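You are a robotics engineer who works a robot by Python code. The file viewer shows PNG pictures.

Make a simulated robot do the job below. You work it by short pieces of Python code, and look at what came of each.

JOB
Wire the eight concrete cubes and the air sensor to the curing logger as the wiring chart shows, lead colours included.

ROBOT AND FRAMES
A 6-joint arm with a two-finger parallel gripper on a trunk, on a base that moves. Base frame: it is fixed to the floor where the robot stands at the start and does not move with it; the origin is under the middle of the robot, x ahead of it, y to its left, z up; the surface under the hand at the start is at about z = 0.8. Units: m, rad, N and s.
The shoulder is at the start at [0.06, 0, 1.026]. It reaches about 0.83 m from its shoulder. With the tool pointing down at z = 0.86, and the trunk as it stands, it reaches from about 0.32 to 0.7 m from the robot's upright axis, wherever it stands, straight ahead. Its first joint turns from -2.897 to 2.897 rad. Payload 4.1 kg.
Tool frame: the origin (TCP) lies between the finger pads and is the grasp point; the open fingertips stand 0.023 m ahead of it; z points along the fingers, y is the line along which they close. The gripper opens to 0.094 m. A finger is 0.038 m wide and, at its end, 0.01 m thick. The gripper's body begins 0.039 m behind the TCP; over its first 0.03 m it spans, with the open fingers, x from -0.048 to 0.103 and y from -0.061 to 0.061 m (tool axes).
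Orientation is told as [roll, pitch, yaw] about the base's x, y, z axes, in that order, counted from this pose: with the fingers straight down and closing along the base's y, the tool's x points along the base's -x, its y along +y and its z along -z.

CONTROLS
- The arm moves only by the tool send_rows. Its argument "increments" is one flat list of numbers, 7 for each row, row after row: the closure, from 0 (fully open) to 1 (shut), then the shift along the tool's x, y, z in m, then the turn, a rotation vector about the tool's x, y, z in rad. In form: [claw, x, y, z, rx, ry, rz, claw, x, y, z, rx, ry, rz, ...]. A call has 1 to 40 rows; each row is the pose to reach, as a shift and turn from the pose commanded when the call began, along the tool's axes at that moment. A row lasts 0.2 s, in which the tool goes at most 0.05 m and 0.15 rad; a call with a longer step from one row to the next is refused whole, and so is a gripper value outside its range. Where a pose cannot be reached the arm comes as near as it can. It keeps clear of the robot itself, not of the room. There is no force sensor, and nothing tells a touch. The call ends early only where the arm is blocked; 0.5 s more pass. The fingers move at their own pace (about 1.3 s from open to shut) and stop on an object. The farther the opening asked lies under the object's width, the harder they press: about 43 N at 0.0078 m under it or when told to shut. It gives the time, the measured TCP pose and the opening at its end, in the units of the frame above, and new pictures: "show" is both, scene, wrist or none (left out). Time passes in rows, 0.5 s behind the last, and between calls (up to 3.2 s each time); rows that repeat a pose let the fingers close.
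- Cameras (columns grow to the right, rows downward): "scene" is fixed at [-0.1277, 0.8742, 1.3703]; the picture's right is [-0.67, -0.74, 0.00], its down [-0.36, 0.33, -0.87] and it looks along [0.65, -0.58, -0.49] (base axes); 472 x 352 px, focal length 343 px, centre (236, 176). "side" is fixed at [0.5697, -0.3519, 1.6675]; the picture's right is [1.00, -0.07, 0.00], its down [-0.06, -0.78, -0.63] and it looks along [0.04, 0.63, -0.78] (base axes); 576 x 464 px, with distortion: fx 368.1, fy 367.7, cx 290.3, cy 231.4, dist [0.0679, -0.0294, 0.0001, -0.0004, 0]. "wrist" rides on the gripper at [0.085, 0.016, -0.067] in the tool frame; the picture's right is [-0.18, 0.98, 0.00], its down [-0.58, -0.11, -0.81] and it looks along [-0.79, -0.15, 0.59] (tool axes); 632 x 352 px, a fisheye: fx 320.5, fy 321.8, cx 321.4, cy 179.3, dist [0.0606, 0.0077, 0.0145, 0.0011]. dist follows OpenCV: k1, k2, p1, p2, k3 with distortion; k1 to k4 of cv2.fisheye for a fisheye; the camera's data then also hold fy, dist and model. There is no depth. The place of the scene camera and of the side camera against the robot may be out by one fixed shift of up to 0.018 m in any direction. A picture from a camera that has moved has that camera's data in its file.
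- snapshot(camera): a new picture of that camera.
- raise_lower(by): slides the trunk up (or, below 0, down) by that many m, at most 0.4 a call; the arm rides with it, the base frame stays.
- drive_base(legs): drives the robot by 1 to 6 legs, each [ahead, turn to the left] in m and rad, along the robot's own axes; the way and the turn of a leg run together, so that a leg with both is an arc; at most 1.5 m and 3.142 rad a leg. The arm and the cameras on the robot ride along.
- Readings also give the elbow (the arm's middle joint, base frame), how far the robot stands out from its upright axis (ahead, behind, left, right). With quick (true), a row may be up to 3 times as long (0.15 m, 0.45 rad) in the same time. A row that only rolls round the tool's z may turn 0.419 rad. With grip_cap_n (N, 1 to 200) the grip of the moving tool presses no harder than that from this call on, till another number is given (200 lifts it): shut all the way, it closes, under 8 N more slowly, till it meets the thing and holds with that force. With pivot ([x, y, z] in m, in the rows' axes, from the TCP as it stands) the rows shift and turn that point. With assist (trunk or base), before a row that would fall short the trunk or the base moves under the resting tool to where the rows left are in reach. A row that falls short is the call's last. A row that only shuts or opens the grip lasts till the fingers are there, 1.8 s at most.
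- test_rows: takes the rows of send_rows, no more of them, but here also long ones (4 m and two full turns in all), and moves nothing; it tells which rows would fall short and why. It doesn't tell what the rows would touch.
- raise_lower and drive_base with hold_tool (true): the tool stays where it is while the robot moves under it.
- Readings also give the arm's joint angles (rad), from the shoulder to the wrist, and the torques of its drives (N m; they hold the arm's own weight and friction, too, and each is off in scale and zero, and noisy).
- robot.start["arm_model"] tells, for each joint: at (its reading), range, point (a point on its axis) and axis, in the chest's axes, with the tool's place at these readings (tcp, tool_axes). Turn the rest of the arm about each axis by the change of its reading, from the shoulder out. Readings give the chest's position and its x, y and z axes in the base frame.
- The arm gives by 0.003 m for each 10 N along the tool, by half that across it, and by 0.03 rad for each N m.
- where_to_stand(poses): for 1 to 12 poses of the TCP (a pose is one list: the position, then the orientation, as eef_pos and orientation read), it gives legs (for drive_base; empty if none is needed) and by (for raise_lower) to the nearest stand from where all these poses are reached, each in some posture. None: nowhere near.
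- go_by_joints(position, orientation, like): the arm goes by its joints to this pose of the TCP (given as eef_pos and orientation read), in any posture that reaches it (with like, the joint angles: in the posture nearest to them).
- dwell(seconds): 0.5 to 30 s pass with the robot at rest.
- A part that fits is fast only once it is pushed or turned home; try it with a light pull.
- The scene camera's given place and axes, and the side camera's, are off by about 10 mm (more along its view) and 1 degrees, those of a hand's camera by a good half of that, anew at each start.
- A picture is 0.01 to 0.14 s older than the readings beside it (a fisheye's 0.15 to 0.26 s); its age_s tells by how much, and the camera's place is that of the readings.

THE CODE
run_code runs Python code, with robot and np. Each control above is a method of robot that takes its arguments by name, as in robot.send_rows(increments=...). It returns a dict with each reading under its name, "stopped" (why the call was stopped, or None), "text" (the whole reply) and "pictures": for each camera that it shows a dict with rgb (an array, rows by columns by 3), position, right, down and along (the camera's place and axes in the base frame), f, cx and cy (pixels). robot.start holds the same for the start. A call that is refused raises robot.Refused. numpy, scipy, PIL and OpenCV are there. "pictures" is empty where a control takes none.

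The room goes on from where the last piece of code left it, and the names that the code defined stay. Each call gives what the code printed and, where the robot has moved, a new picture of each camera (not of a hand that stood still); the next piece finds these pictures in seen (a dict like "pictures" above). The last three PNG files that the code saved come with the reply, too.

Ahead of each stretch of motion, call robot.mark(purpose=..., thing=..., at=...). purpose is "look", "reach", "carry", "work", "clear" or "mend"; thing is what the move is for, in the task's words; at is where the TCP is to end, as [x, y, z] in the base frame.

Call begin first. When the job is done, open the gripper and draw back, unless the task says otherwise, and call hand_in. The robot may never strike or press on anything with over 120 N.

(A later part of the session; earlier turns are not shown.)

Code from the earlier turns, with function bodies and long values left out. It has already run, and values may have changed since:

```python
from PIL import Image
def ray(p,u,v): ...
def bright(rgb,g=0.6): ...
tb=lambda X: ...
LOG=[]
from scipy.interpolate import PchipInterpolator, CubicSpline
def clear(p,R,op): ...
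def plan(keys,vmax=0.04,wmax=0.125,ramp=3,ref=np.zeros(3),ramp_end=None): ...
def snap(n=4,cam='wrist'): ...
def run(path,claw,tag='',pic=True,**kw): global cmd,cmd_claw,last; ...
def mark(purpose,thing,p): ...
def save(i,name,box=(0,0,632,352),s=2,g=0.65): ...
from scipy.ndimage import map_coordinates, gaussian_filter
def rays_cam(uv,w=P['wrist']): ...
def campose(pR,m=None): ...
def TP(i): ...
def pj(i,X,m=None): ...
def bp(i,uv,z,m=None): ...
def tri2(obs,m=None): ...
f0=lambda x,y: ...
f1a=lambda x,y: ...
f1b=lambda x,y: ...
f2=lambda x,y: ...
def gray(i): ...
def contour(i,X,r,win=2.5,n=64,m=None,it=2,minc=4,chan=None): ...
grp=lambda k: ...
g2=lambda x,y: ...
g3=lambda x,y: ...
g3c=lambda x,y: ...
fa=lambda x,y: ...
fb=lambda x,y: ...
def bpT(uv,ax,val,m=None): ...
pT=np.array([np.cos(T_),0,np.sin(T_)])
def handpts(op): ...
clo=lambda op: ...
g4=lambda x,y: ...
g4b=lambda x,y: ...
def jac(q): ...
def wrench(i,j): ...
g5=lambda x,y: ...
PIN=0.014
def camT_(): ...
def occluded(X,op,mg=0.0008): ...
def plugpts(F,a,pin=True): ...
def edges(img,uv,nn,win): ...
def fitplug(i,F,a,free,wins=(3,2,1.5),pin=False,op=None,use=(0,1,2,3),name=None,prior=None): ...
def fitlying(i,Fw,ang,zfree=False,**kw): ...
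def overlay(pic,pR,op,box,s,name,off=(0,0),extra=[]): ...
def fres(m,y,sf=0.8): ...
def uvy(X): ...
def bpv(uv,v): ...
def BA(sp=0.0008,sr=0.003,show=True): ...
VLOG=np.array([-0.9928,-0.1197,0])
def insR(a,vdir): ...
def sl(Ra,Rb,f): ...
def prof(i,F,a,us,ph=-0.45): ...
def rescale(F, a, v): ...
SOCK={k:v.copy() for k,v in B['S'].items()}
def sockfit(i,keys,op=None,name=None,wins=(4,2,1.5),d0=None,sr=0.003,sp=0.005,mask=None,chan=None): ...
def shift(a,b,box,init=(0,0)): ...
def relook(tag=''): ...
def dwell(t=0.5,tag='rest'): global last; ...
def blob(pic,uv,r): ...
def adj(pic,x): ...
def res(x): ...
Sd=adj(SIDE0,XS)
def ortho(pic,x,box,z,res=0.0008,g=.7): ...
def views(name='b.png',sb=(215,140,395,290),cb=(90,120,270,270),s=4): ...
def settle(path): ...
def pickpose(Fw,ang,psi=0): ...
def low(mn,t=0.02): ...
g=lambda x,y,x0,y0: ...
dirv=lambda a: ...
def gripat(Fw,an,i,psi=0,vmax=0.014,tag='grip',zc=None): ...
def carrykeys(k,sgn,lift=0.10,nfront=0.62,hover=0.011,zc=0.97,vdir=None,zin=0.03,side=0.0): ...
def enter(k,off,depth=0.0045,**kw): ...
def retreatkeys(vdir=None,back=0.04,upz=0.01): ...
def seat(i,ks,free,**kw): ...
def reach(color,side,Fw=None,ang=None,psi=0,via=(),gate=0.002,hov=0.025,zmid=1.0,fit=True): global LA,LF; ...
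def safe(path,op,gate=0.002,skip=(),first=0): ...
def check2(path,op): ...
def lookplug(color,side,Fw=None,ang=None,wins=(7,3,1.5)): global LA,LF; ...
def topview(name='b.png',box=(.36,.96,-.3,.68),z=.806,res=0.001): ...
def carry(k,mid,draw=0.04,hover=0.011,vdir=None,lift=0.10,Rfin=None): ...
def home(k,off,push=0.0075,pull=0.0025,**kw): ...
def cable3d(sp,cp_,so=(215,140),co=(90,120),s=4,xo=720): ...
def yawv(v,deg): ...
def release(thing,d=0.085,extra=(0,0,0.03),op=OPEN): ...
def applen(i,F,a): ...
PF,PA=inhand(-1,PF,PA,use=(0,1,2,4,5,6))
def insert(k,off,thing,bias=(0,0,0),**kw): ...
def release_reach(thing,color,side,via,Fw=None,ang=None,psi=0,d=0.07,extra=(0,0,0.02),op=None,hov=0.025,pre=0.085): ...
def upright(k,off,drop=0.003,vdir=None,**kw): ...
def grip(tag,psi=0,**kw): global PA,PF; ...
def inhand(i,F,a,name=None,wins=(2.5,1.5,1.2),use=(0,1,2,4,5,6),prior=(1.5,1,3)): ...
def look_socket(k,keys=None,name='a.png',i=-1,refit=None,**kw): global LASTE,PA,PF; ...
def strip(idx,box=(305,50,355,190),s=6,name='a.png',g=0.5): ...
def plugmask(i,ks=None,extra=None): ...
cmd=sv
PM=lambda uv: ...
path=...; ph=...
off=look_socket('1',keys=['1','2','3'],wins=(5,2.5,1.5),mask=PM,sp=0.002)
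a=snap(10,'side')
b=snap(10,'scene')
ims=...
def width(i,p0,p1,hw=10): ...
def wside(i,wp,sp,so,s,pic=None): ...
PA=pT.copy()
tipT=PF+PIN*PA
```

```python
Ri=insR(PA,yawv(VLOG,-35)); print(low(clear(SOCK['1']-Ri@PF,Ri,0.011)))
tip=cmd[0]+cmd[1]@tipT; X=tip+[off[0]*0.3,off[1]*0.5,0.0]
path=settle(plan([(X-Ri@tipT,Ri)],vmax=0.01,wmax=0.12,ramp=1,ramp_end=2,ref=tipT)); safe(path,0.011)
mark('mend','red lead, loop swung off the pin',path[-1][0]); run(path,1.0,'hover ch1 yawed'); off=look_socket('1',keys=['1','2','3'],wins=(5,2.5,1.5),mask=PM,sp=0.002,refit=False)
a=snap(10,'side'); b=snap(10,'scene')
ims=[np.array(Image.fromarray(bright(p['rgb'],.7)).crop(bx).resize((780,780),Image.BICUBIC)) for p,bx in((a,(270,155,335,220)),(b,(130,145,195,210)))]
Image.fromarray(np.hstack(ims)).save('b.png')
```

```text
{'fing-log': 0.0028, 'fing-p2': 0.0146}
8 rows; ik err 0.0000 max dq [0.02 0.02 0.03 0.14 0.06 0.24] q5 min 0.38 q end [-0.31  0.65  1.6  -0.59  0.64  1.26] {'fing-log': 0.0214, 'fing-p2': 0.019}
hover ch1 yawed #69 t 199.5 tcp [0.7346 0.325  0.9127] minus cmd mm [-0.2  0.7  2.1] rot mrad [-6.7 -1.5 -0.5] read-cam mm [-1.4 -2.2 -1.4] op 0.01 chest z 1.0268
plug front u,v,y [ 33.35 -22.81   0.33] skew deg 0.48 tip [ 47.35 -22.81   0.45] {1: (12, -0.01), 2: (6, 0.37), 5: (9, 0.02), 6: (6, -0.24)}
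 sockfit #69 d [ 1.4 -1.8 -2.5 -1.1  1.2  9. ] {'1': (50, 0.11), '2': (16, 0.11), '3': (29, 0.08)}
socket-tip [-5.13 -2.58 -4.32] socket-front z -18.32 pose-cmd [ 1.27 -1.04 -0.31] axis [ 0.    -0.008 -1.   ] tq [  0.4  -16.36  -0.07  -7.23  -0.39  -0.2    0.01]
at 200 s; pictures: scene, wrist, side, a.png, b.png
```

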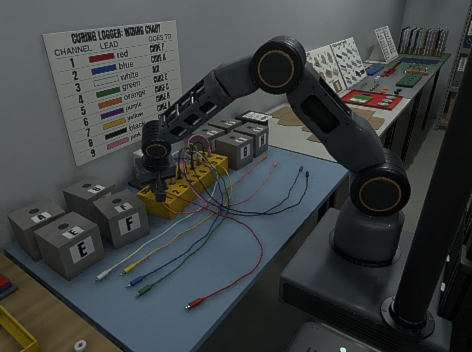

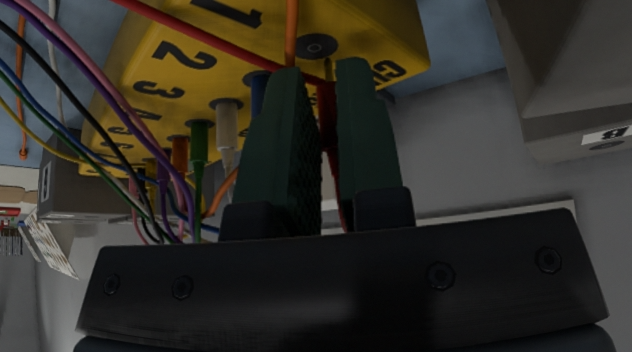

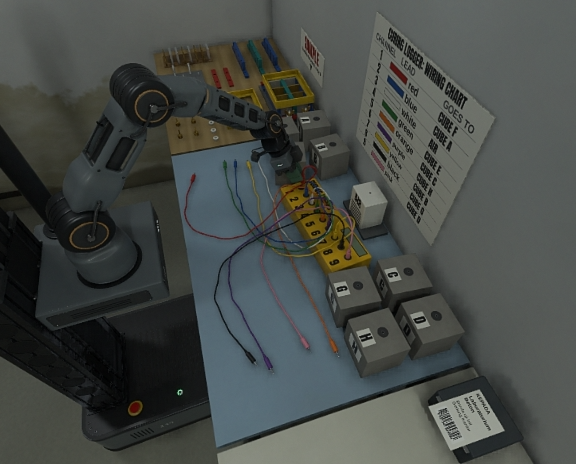

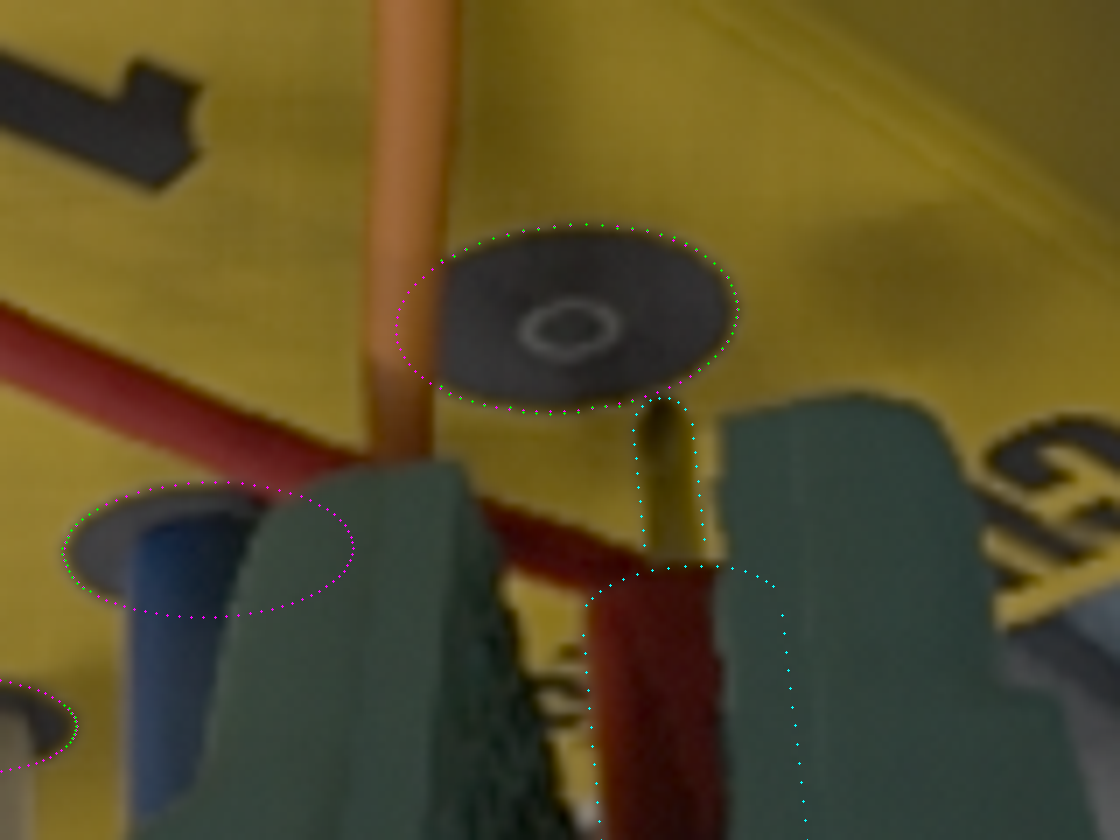

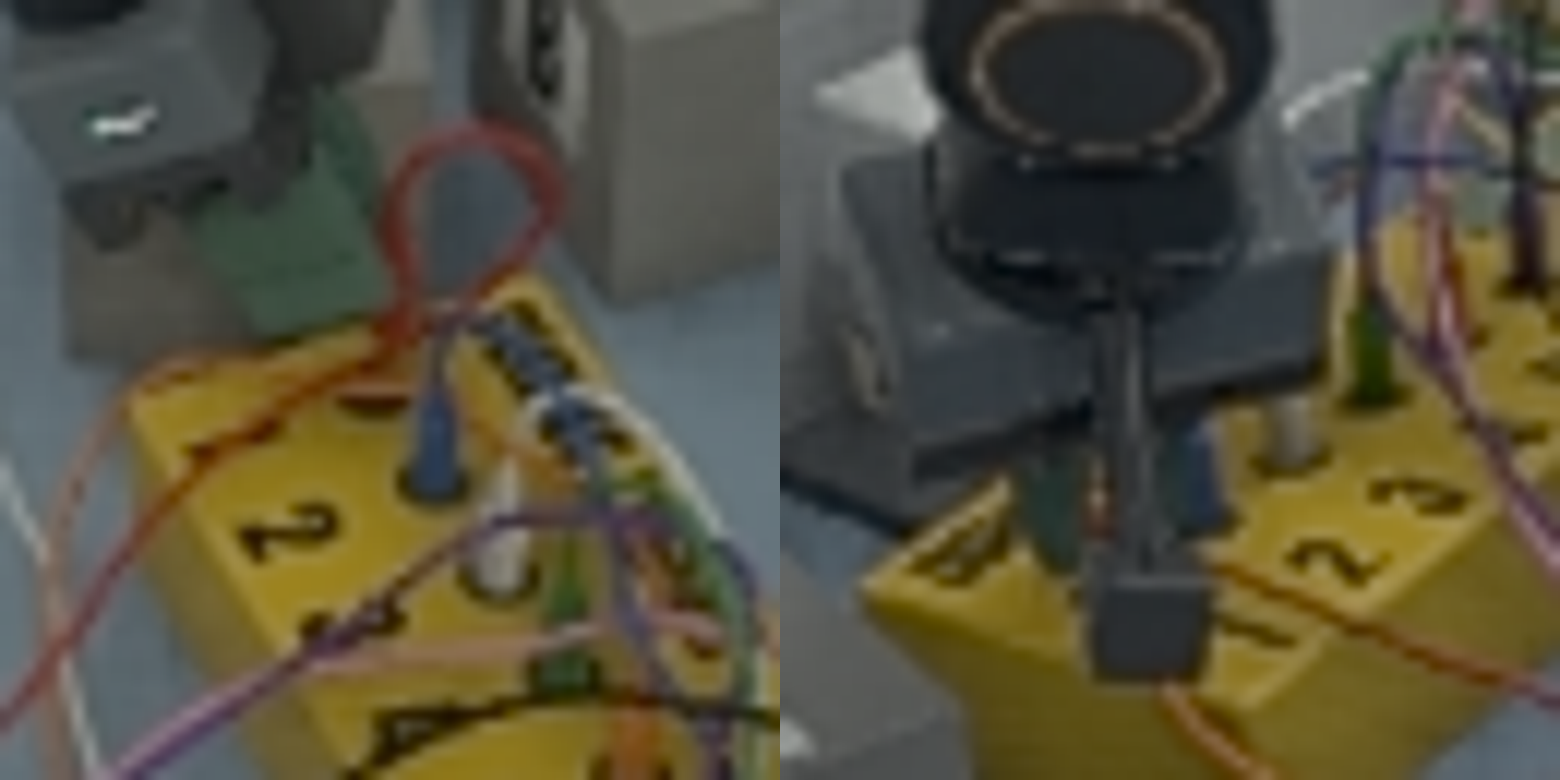

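```python
R0_=cmd[1].copy(); pS=cmd[0]+off
pa=plan([(pS+[0.007,-0.0145,0.007],R0_)],vmax=0.007,ramp=1,ramp_end=1)
sv=[c.copy() for c in cmd]; cmd=[pa[-1][0].copy(),R0_]
pb=plan([(pS+[0,0,0.005],R0_)],vmax=0.008,ramp=1,ramp_end=1); cmd=sv
path=settle(settle(pa)+pb); safe(path,0.011,gate=0.001)
mark('mend','red lead, loop nudged off socket 1',path[-1][0]); run(path,1.0,'nudge ch1')
off=look_socket('1',keys=['1','2','3'],wins=(5,2.5,1.5),mask=PM,sp=0.002,refit=False)
a=snap(10,'side'); b=snap(10,'scene')
ims=[np.array(Image.fromarray(bright(p['rgb'],.7)).crop(bx).resize((780,780),Image.BICUBIC)) for p,bx in((a,(270,155,335,220)),(b,(130,145,195,210)))]
Image.fromarray(np.hstack(ims)).save('b.png')
```

```text
10 rows; ik err 0.0000 max dq [0.01 0.   0.01 0.01 0.01 0.01] q5 min 0.62 q end [-0.31  0.63  1.63 -0.6   0.63  1.27] {'fing-log': 0.0218, 'fing-p2': 0.0079}
nudge ch1 #70 t 201.8 tcp [0.7301 0.3195 0.9116] minus cmd mm [ 0.4 -2.2  0.4] rot mrad [-7.5 -0.6  0. ] read-cam mm [-0.9  0.8  0.1] op 0.01 chest z 1.0268
plug front u,v,y [ 33.55 -22.81   0.35] skew deg 0.85 tip [ 47.55 -22.81   0.56] {1: (11, 0.0), 2: (7, 0.48), 5: (9, -0.04), 6: (6, -0.15)}
 sockfit #70 d [ 1.6 -0.3 -1.4 -1.4 -0.2 -1.1] {'1': (40, 0.12), '2': (20, 0.1), '3': (26, 0.08)}
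socket-tip [-0.62  1.71 -4.35] socket-front z -18.35 pose-cmd [ 1.96 -2.5  -0.99] axis [ 0.001 -0.009 -1.   ] tq [  0.29 -16.62  -0.08  -6.78  -0.37  -0.31   0.05]
at 202 s; pictures: scene, wrist, side, a.png, b.png
```

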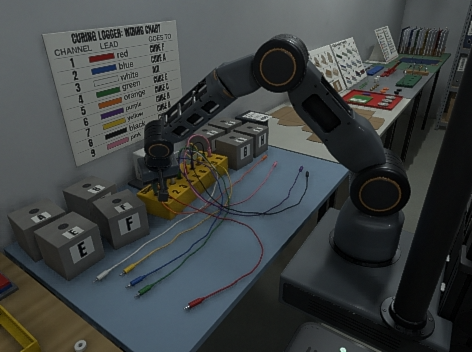

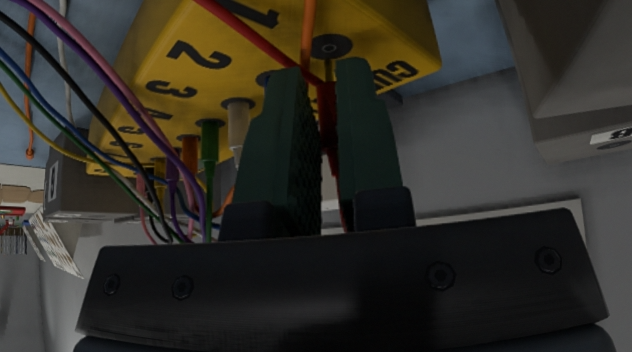

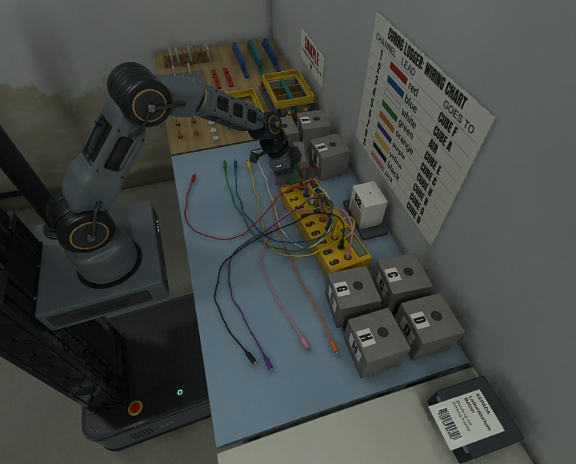

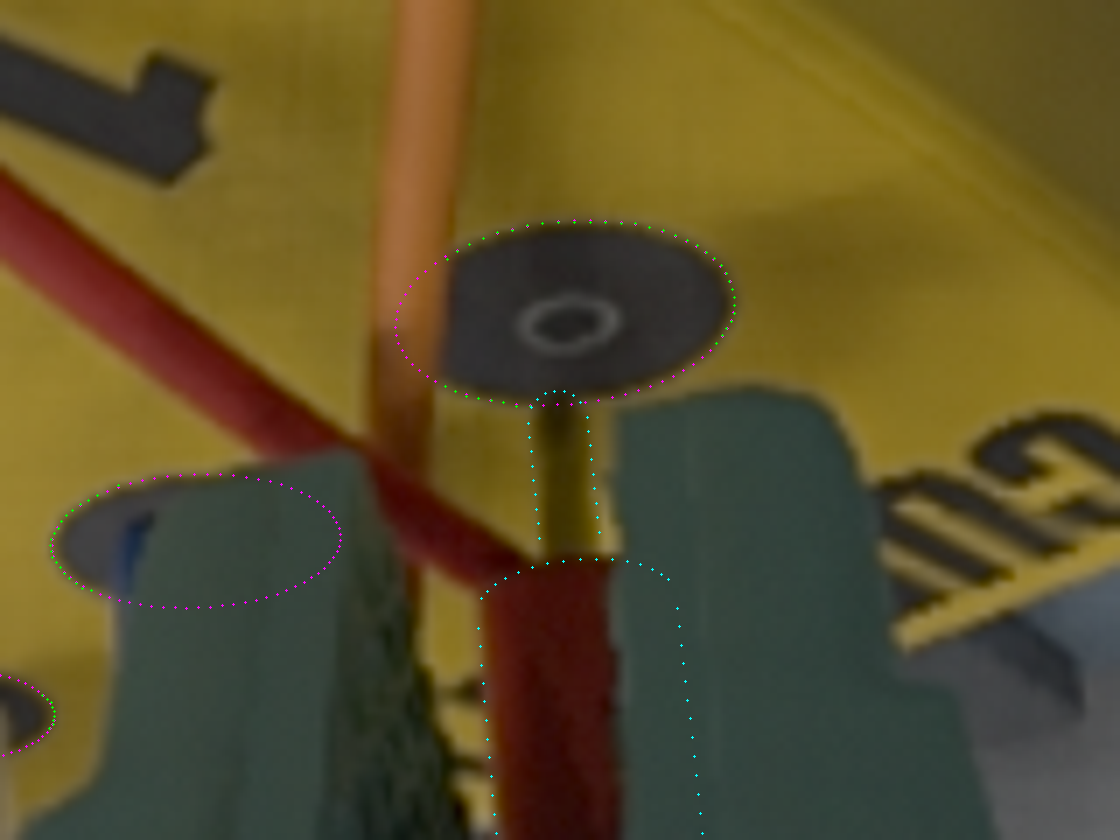

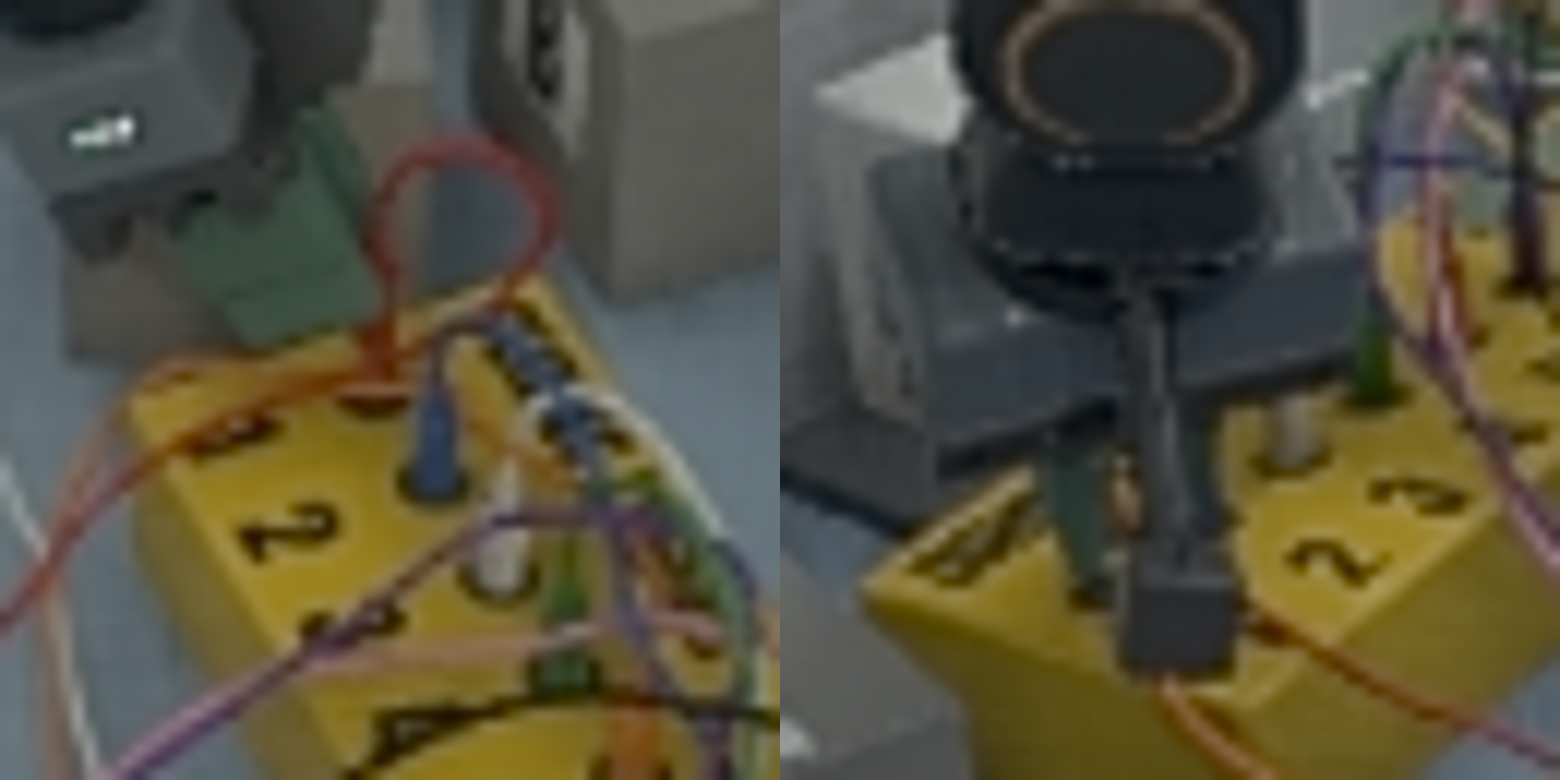

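```python
for y in (5,15,25):
    Ri=insR(PA,yawv(VLOG,y)); print(y,low(clear(SOCK['1']-Ri@PF,Ri,0.011)))
Ri=insR(PA,yawv(VLOG,12)); X=SOCK['1']+[0,-0.006,0.05]
path=settle(plan([(X-Ri@tipT,Ri)],vmax=0.015,wmax=0.13,ramp=1,ramp_end=2,ref=tipT)); safe(path,0.011)
mark('mend','red lead, loop freed from the pin',path[-1][0]); run(path,1.0,'lift ch1')
def zoom2(sb=(270,145,345,220),cb=(125,135,200,210),name='b.png'):
    a=snap(10,'side'); b=snap(10,'scene')
    ims=[np.array(Image.fromarray(bright(p['rgb'],.7)).crop(bx).resize((750,750),Image.BICUBIC)) for p,bx in((a,sb),(b,cb))]
    Image.fromarray(np.hstack(ims)).save(name)
zoom2(); save(-1,'a.png',(150,0,582,230),3.4)
```

```text
5 {'fing-log': 0.0028, 'fing-p2': 0.0111}
15 {'fing-log': 0.0028, 'fing-p2': 0.0112}
25 {'fing-log': 0.0028, 'fing-p2': 0.007}
9 rows; ik err 0.0000 max dq [0.03 0.03 0.03 0.17 0.06 0.29] q5 min 0.43 q end [-0.14  0.49  1.73  0.17  0.47 -0.31] {'fing-p2': 0.0177}
lift ch1 #71 t 203.7 tcp [0.7302 0.2965 0.9563] minus cmd mm [0.4 0.3 0.3] rot mrad [-2.6  1.6 -0.9] read-cam mm [-2.2 -1.5 -0.4] op 0.01 chest z 1.0268
at 204 s; pictures: scene, wrist, side, b.png, a.png
```

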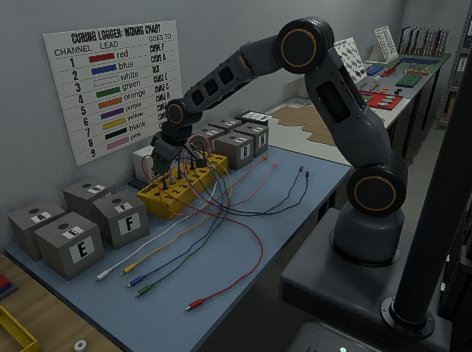

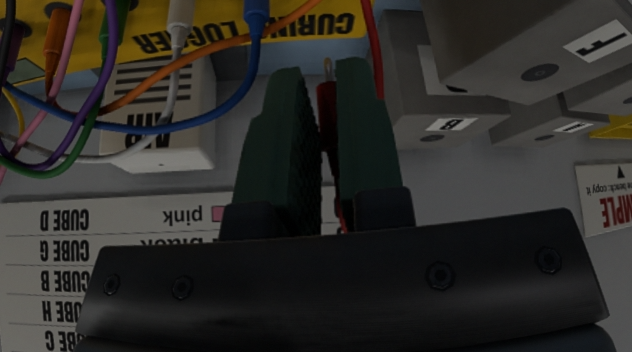

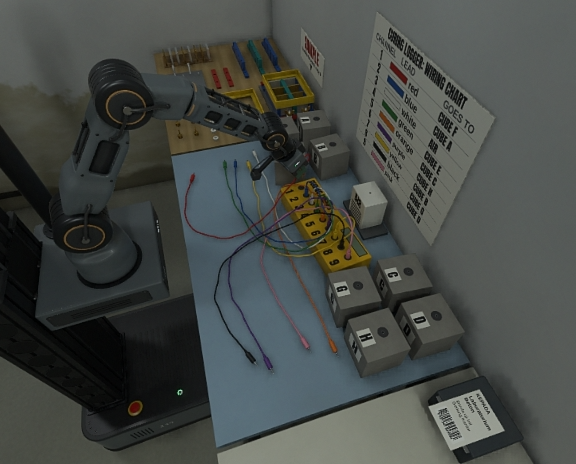

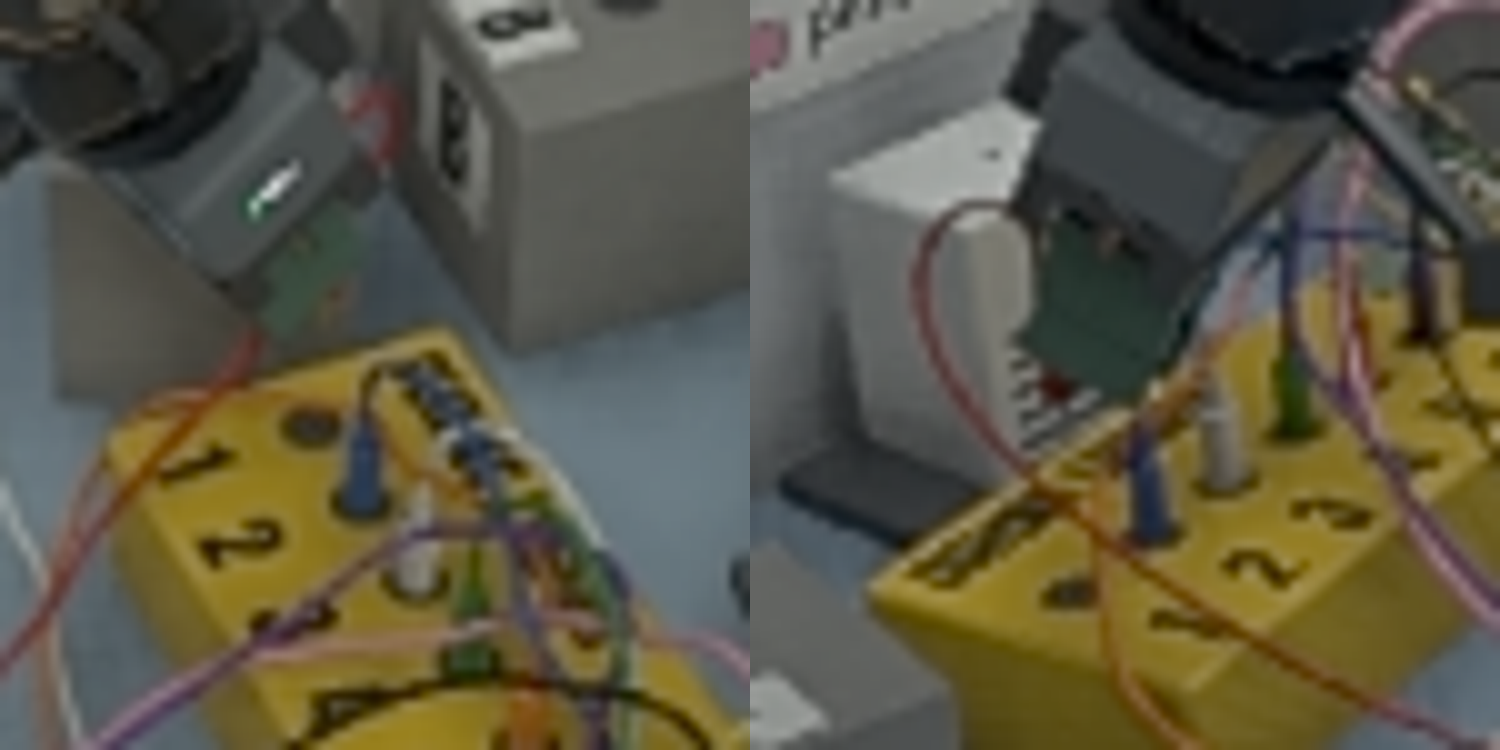

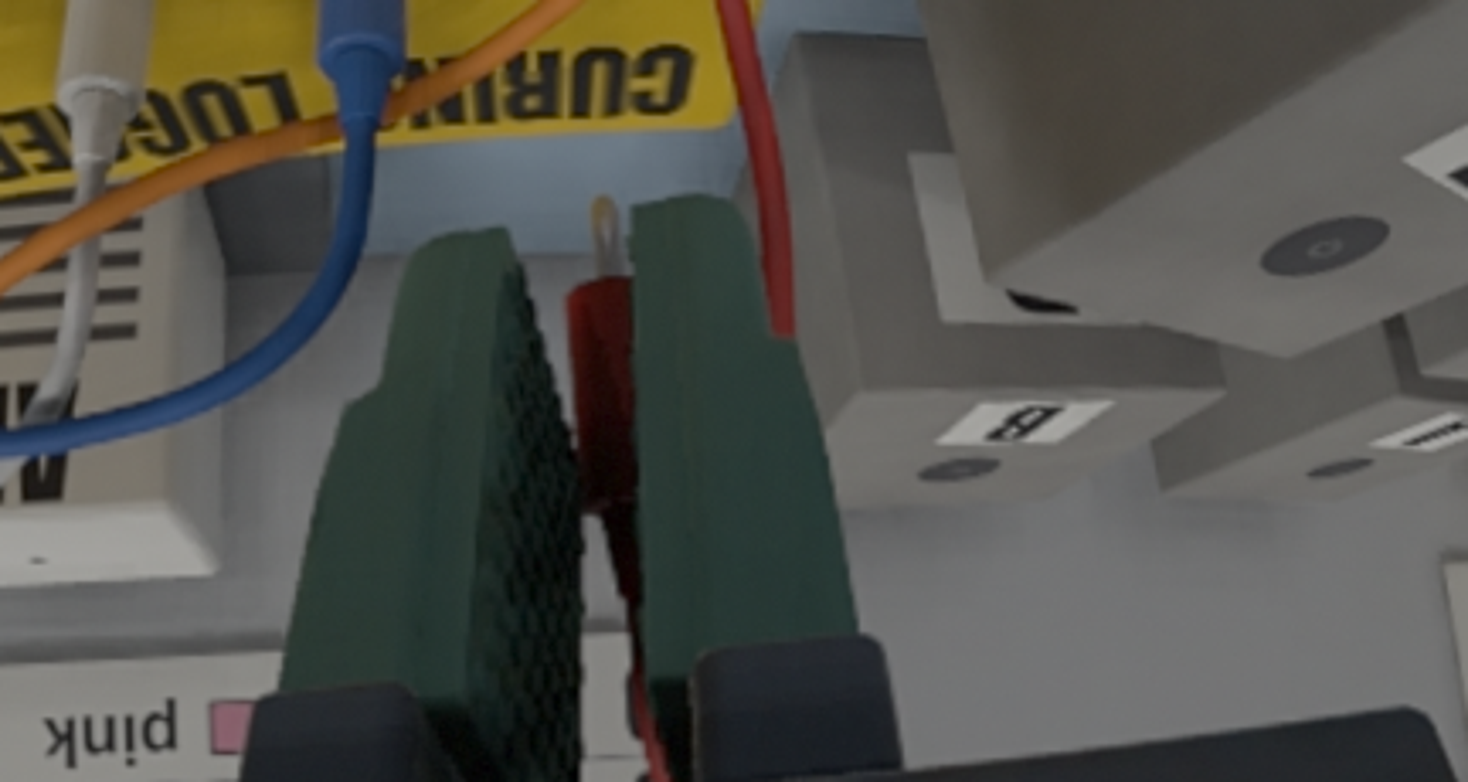

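```python
Ri=cmd[1].copy(); S=SOCK['1']-np.array([0.0014,-0.0008,0])
keys=[(S+[0.005,0.003,0.028]-Ri@tipT,Ri),(S+[0.004,0.003,0.009]-Ri@tipT,Ri),(S+[0,0,0.0048]-Ri@tipT,Ri)]
path=settle(plan(keys,vmax=0.012,ramp=1,ramp_end=3)); safe(path,0.011)
mark('carry','red lead, plug to channel 1',path[-1][0]-[0,0,.018]); run(path,1.0,'hover ch1'); off=look_socket('1',keys=['1','2','3'],wins=(5,2.5,1.5),mask=PM,sp=0.002,refit=False); zoom2()
```

```text
8 rows; ik err 0.0000 max dq [0.01 0.02 0.01 0.01 0.02 0.01] q5 min 0.36 q end [-0.15  0.57  1.75  0.2   0.36 -0.33] {'fing-log': 0.0216, 'fing-p2': 0.0142}
hover ch1 #72 t 205.8 tcp [0.7283 0.3014 0.9105] minus cmd mm [-0.1 -1.7 -0.3] rot mrad [-2.1 -0.4 -2.8] read-cam mm [-1.9  0.1  1.1] op 0.01 chest z 1.0268
plug front u,v,y [ 33.87 -22.81   0.24] skew deg 0.39 tip [ 47.87 -22.81   0.34] {1: (10, -0.03), 2: (7, 0.16), 5: (5, 0.09), 6: (5, 0.03)}
 sockfit #72 d [ 2.7  2.4 -0.  -0.3  0.2  2.8] {'1': (50, 0.1), '2': (43, 0.11), '3': (37, 0.1)}
socket-tip [-1.25 -1.41 -4.47] socket-front z -18.47 pose-cmd [ 2.64  0.72 -0.31] axis [ 0.    -0.002 -1.   ] tq [  0.87 -16.05  -0.14  -7.25   0.07  -0.57  -0.01]
at 206 s; pictures: scene, wrist, side, a.png, b.png
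```

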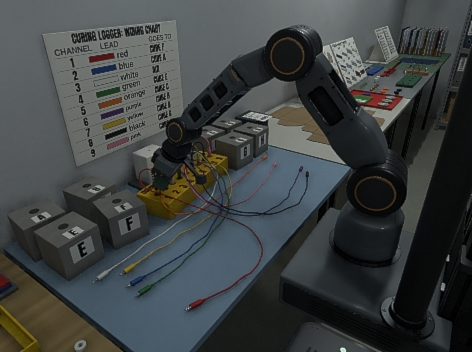

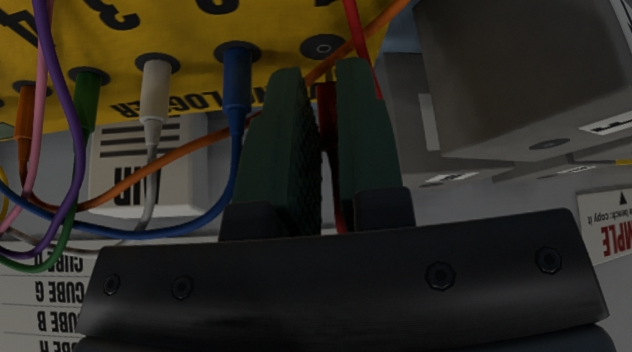

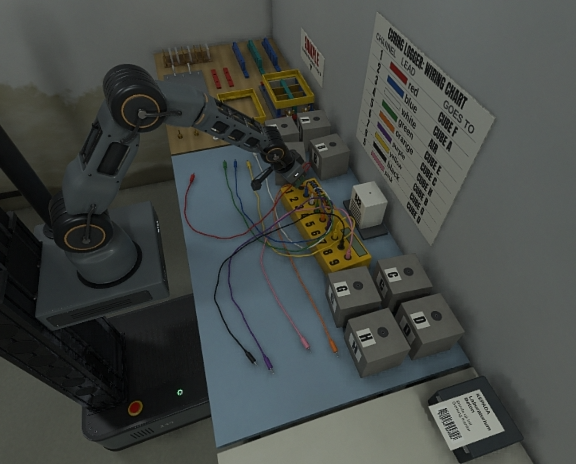

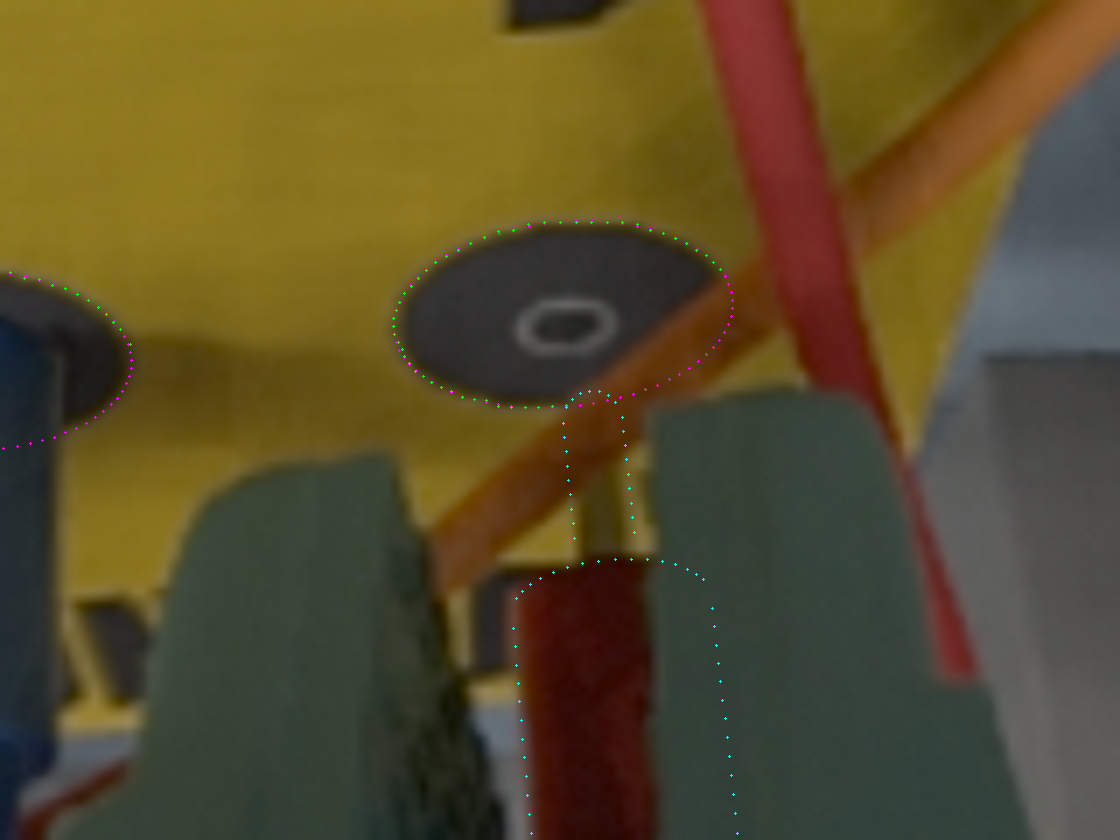

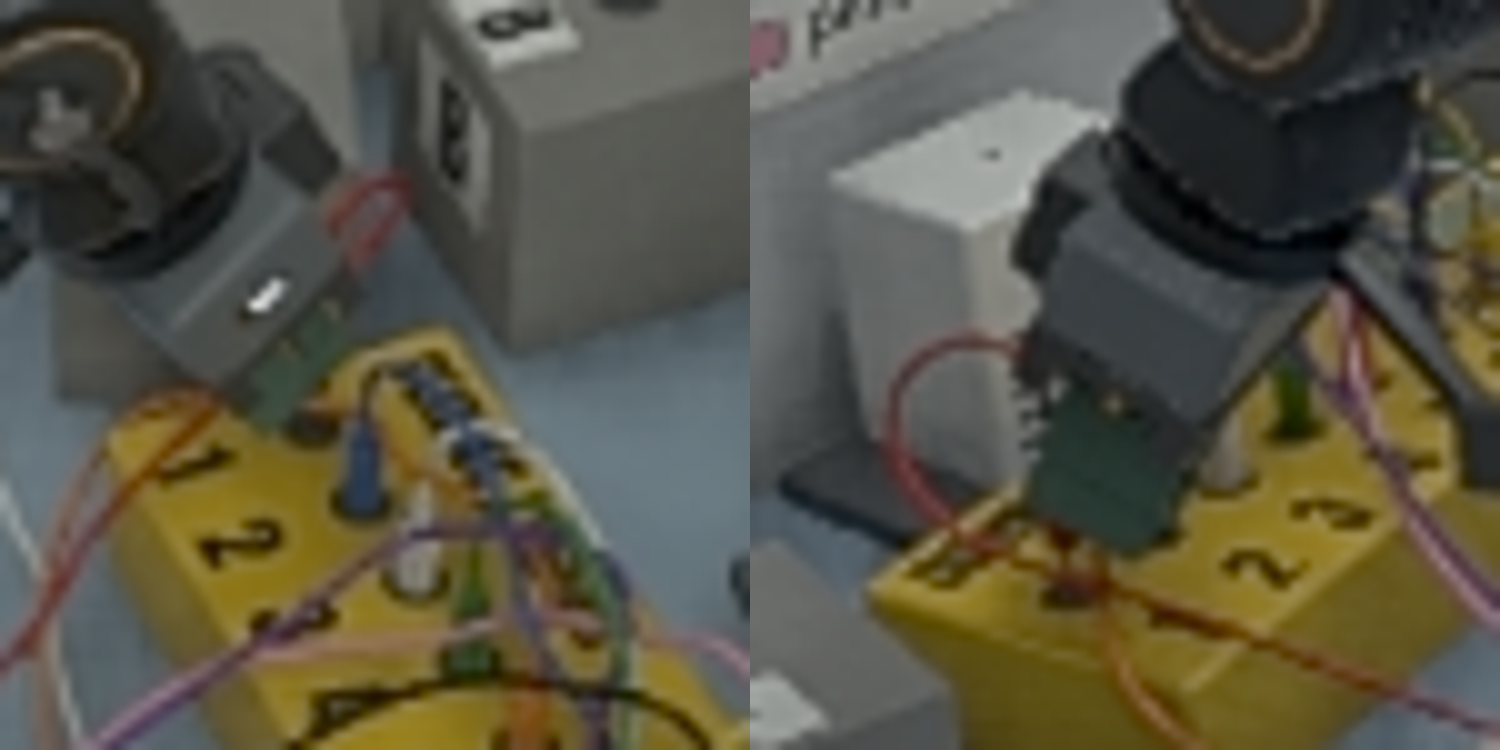

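```python
x0,y0_=243,2
W=[(x0+x/7-.5,y0_+y/7-.5) for x,y in [(1000,105),(900,185),(740,305),(640,390),(560,455),(460,540)]]
print(pj(72,SOCK['1']))
wside(72,[(387,15),(372,27),(349,45),(334,57),(322,67),(308,78)],[(110,440),(140,405),(190,395),(250,398),(310,405),(350,418),(410,465)],(270,145),10)
for h in (0.004,0.008,0.012,0.016):
    print(h,((bp(72,np.array([(349,45),(334,57),(322,67),(308,78.)]),.8585+h)+[.0027,.0024,0]-SOCK['1'])[:,:2]*1e3).round(1).tolist(),((bp(70,np.array([(309,0),(307,30),(305,60.)]),.8585+h)+[.0016,-.0003,0]-SOCK['1'])[:,:2]*1e3).round(1).tolist())
save(72,'a.png',(270,0,410,120),9,g=.55)
```

```text
[[327.79272181  50.73438484]]
(387, 15) (np.float64(4.816085469397021e-05), array([0.6994, 0.315 , 0.88  ]))
(372, 27) (np.float64(2.5545563969623267e-06), array([0.6981, 0.3096, 0.8853]))
(349, 45) (np.float64(3.7443014537380415e-05), array([0.7692, 0.3251, 0.8432]))
(334, 57) (np.float64(3.776492559427729e-05), array([0.7661, 0.3159, 0.8525]))
(322, 67) (np.float64(5.3904498249481405e-05), array([0.7632, 0.3091, 0.8597]))
(308, 78) (np.float64(2.1156888198981962e-05), array([0.7611, 0.3019, 0.8665]))
0.004 [[-8.1, 8.8], [1.3, 4.4], [9.8, 0.7], [20.1, -4.4]] [[-30.5, 15.2], [-18.3, 3.9], [-2.3, -10.9]]
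0.008 [[-14.0, 6.9], [-5.2, 2.8], [2.8, -0.7], [12.6, -5.5]] [[-34.2, 18.0], [-22.6, 7.3], [-7.6, -6.6]]
0.012 [[-19.9, 5.1], [-11.7, 1.2], [-4.1, -2.1], [5.0, -6.6]] [[-37.9, 20.8], [-27.0, 10.7], [-12.9, -2.4]]
0.016 [[-25.9, 3.2], [-18.1, -0.4], [-11.1, -3.5], [-2.5, -7.7]] [[-41.6, 23.6], [-31.4, 14.1], [-18.1, 1.9]]
at 206 s; pictures: a.png
```

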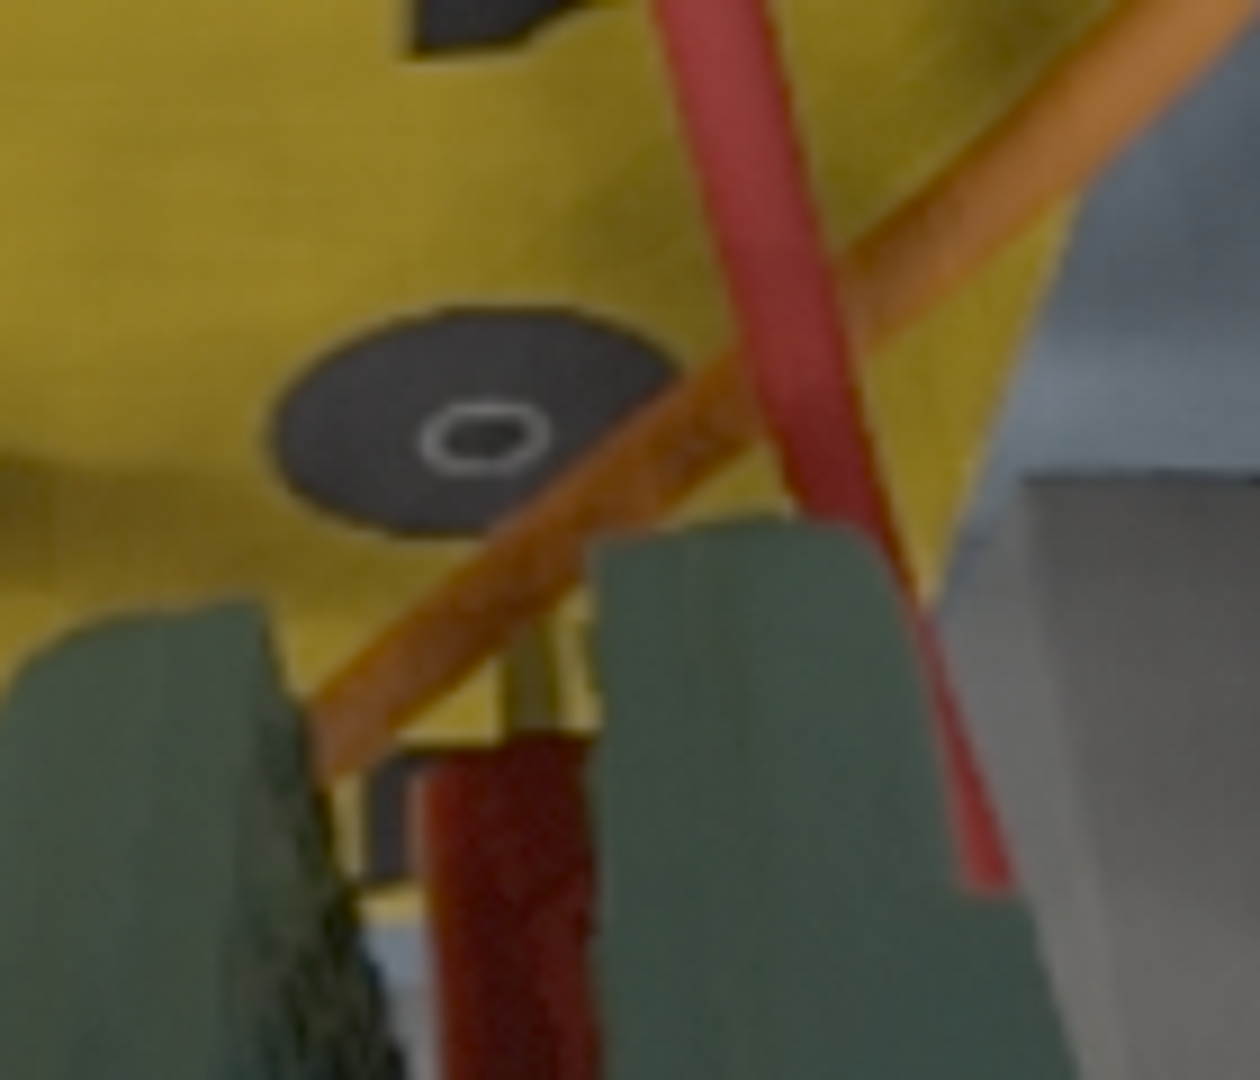

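```python
def lw(i,p0,p1,hw=9):
    img=LOG[i]['pic']['rgb']; p0=np.array(p0,float);p1=np.array(p1,float); t=(p1-p0)/np.linalg.norm(p1-p0); n=np.array([-t[1],t[0]])
    s=np.arange(-hw,hw,.1); q=p0[None,None]+np.linspace(0,1,9)[:,None,None]*(p1-p0)+s[None,:,None]*n
    v=np.stack([map_coordinates(img[...,c],[q[...,1],q[...,0]],order=1) for c in range(3)],-1).mean(0)
    g=v[:,1]; m=len(s)//2; lo=g[m-25:m+25].mean(); e=[]
    for sg in (-1,1):
        h=g[m::sg] if sg>0 else g[m::-1]; d=np.gradient(gaussian_filter(h,4)); j=30+d[30:].argmax(); e.append(sg*j*.1)
    c=(p0+p1)/2; r=rays_cam(np.array([c+n*e[0],c+n*e[1]])); r/=np.linalg.norm(r,axis=1)[:,None]; ang=np.arccos(r[0]@r[1]); cc=c+n*(e[0]+e[1])/2
    o,R=campose(TP(i)); dd=R@rays_cam(cc[None])[0]; dd/=np.linalg.norm(dd); return cc.round(1),round(e[1]-e[0],2),ang,o,dd
for p0,p1,X in [((254,5),(259,11),(0.7144,0.2971,0.8698)),((268,24),(273,30),(0.7229,0.2995,0.871))]:
    c,w,ang,o,dd=lw(68,p0,p1); print(c,w,'dia',np.linalg.norm(np.array(X)-o)*ang)
    D=np.linalg.norm(np.array(X)-o)*ang
for i,p0,p1 in [(72,(321,68),(316,72)),(72,(314,73),(310,76)),(72,(378,22),(372,27)),(72,(385,16),(380,20)),(68,(335,12),(339,8)),(70,(309,2),(308,10)),(70,(308,14),(307.5,22))]:
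    c,w,ang,o,dd=lw(i,p0,p1); print(i,c,w,((o+dd*D/ang-SOCK['1'])*1e3).round(1))
```

```text
[256.8   7.8] 13.1 dia 0.003828420639581676
[270.4  27.1] 12.3 dia 0.0038499300506942545
72 [319.   70.6] 10.1 [-9.  -6.3 14.9]
72 [312.8  75.5] 9.8 [-4.7 -8.1 14.7]
72 [375.3  24.8] 11.4 [-31.   10.3   8.8]
72 [382.7  18.2] 11.4 [-32.6  12.7   7. ]
68 [336.4   9.4] 13.3 [-35.5  10.3  14.1]
70 [309.8   6.2] 13.7 [-39.7  21.3  14.6]
70 [308.3  18. ] 14.3 [-41.5  21.8  20.1]
at 206 s; pictures: none, as the robot has not moved
```

```python
t0=cmd[0].copy(); R_=cmd[1]; lat=np.array([off[0],off[1],0])*0.55; z=off[2]-0.0008
mark('work','red plug into channel 1',cmd[0]+off-[0,0,0.014])
run([(t0+[0,0,z*.5],R_),(t0+lat*.5+[0,0,z*.8],R_),(t0+lat+[0,0,z],R_),(t0+lat+[0,0,z-0.002],R_),(t0+lat+[0,0,z-0.0044],R_),(t0+lat+[0,0,z-0.0048],R_)],1.0,'enter 1')
off=look_socket('1',keys=['1','2','3','4'],wins=(4,2,1.5),mask=PM,sp=0.002); zoom2()
```

```text
enter 1 #73 t 207.2 tcp [0.7277 0.3032 0.9033] minus cmd mm [0.  0.9 2.6] rot mrad [ 0.2 -7.9  0.1] read-cam mm [-1.1 -0.7  0.9] op 0.01 chest z 1.0269
plug front u,v,y [ 33.65 -22.81   0.25] skew deg 0.34 tip [ 47.65 -22.81   0.33] {1: (8, -0.26), 2: (8, -0.05), 5: (8, 0.11)}
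 sockfit #73 d [ 1.2 -1.  -1.  -1.2 -0.2 -0.3] {'1': (26, 0.14), '2': (48, 0.08), '3': (47, 0.1), '4': (35, 0.13)}
socket-tip [0.46 0.09 3.49] socket-front z -10.51 pose-cmd [ 1.24 -0.06  1.62] axis [ 0.008 -0.001 -1.   ] tq [  0.92 -13.75  -0.09  -4.95  -0.12   0.07   0.04]
at 207 s; pictures: scene, wrist, side, a.png, b.png
```

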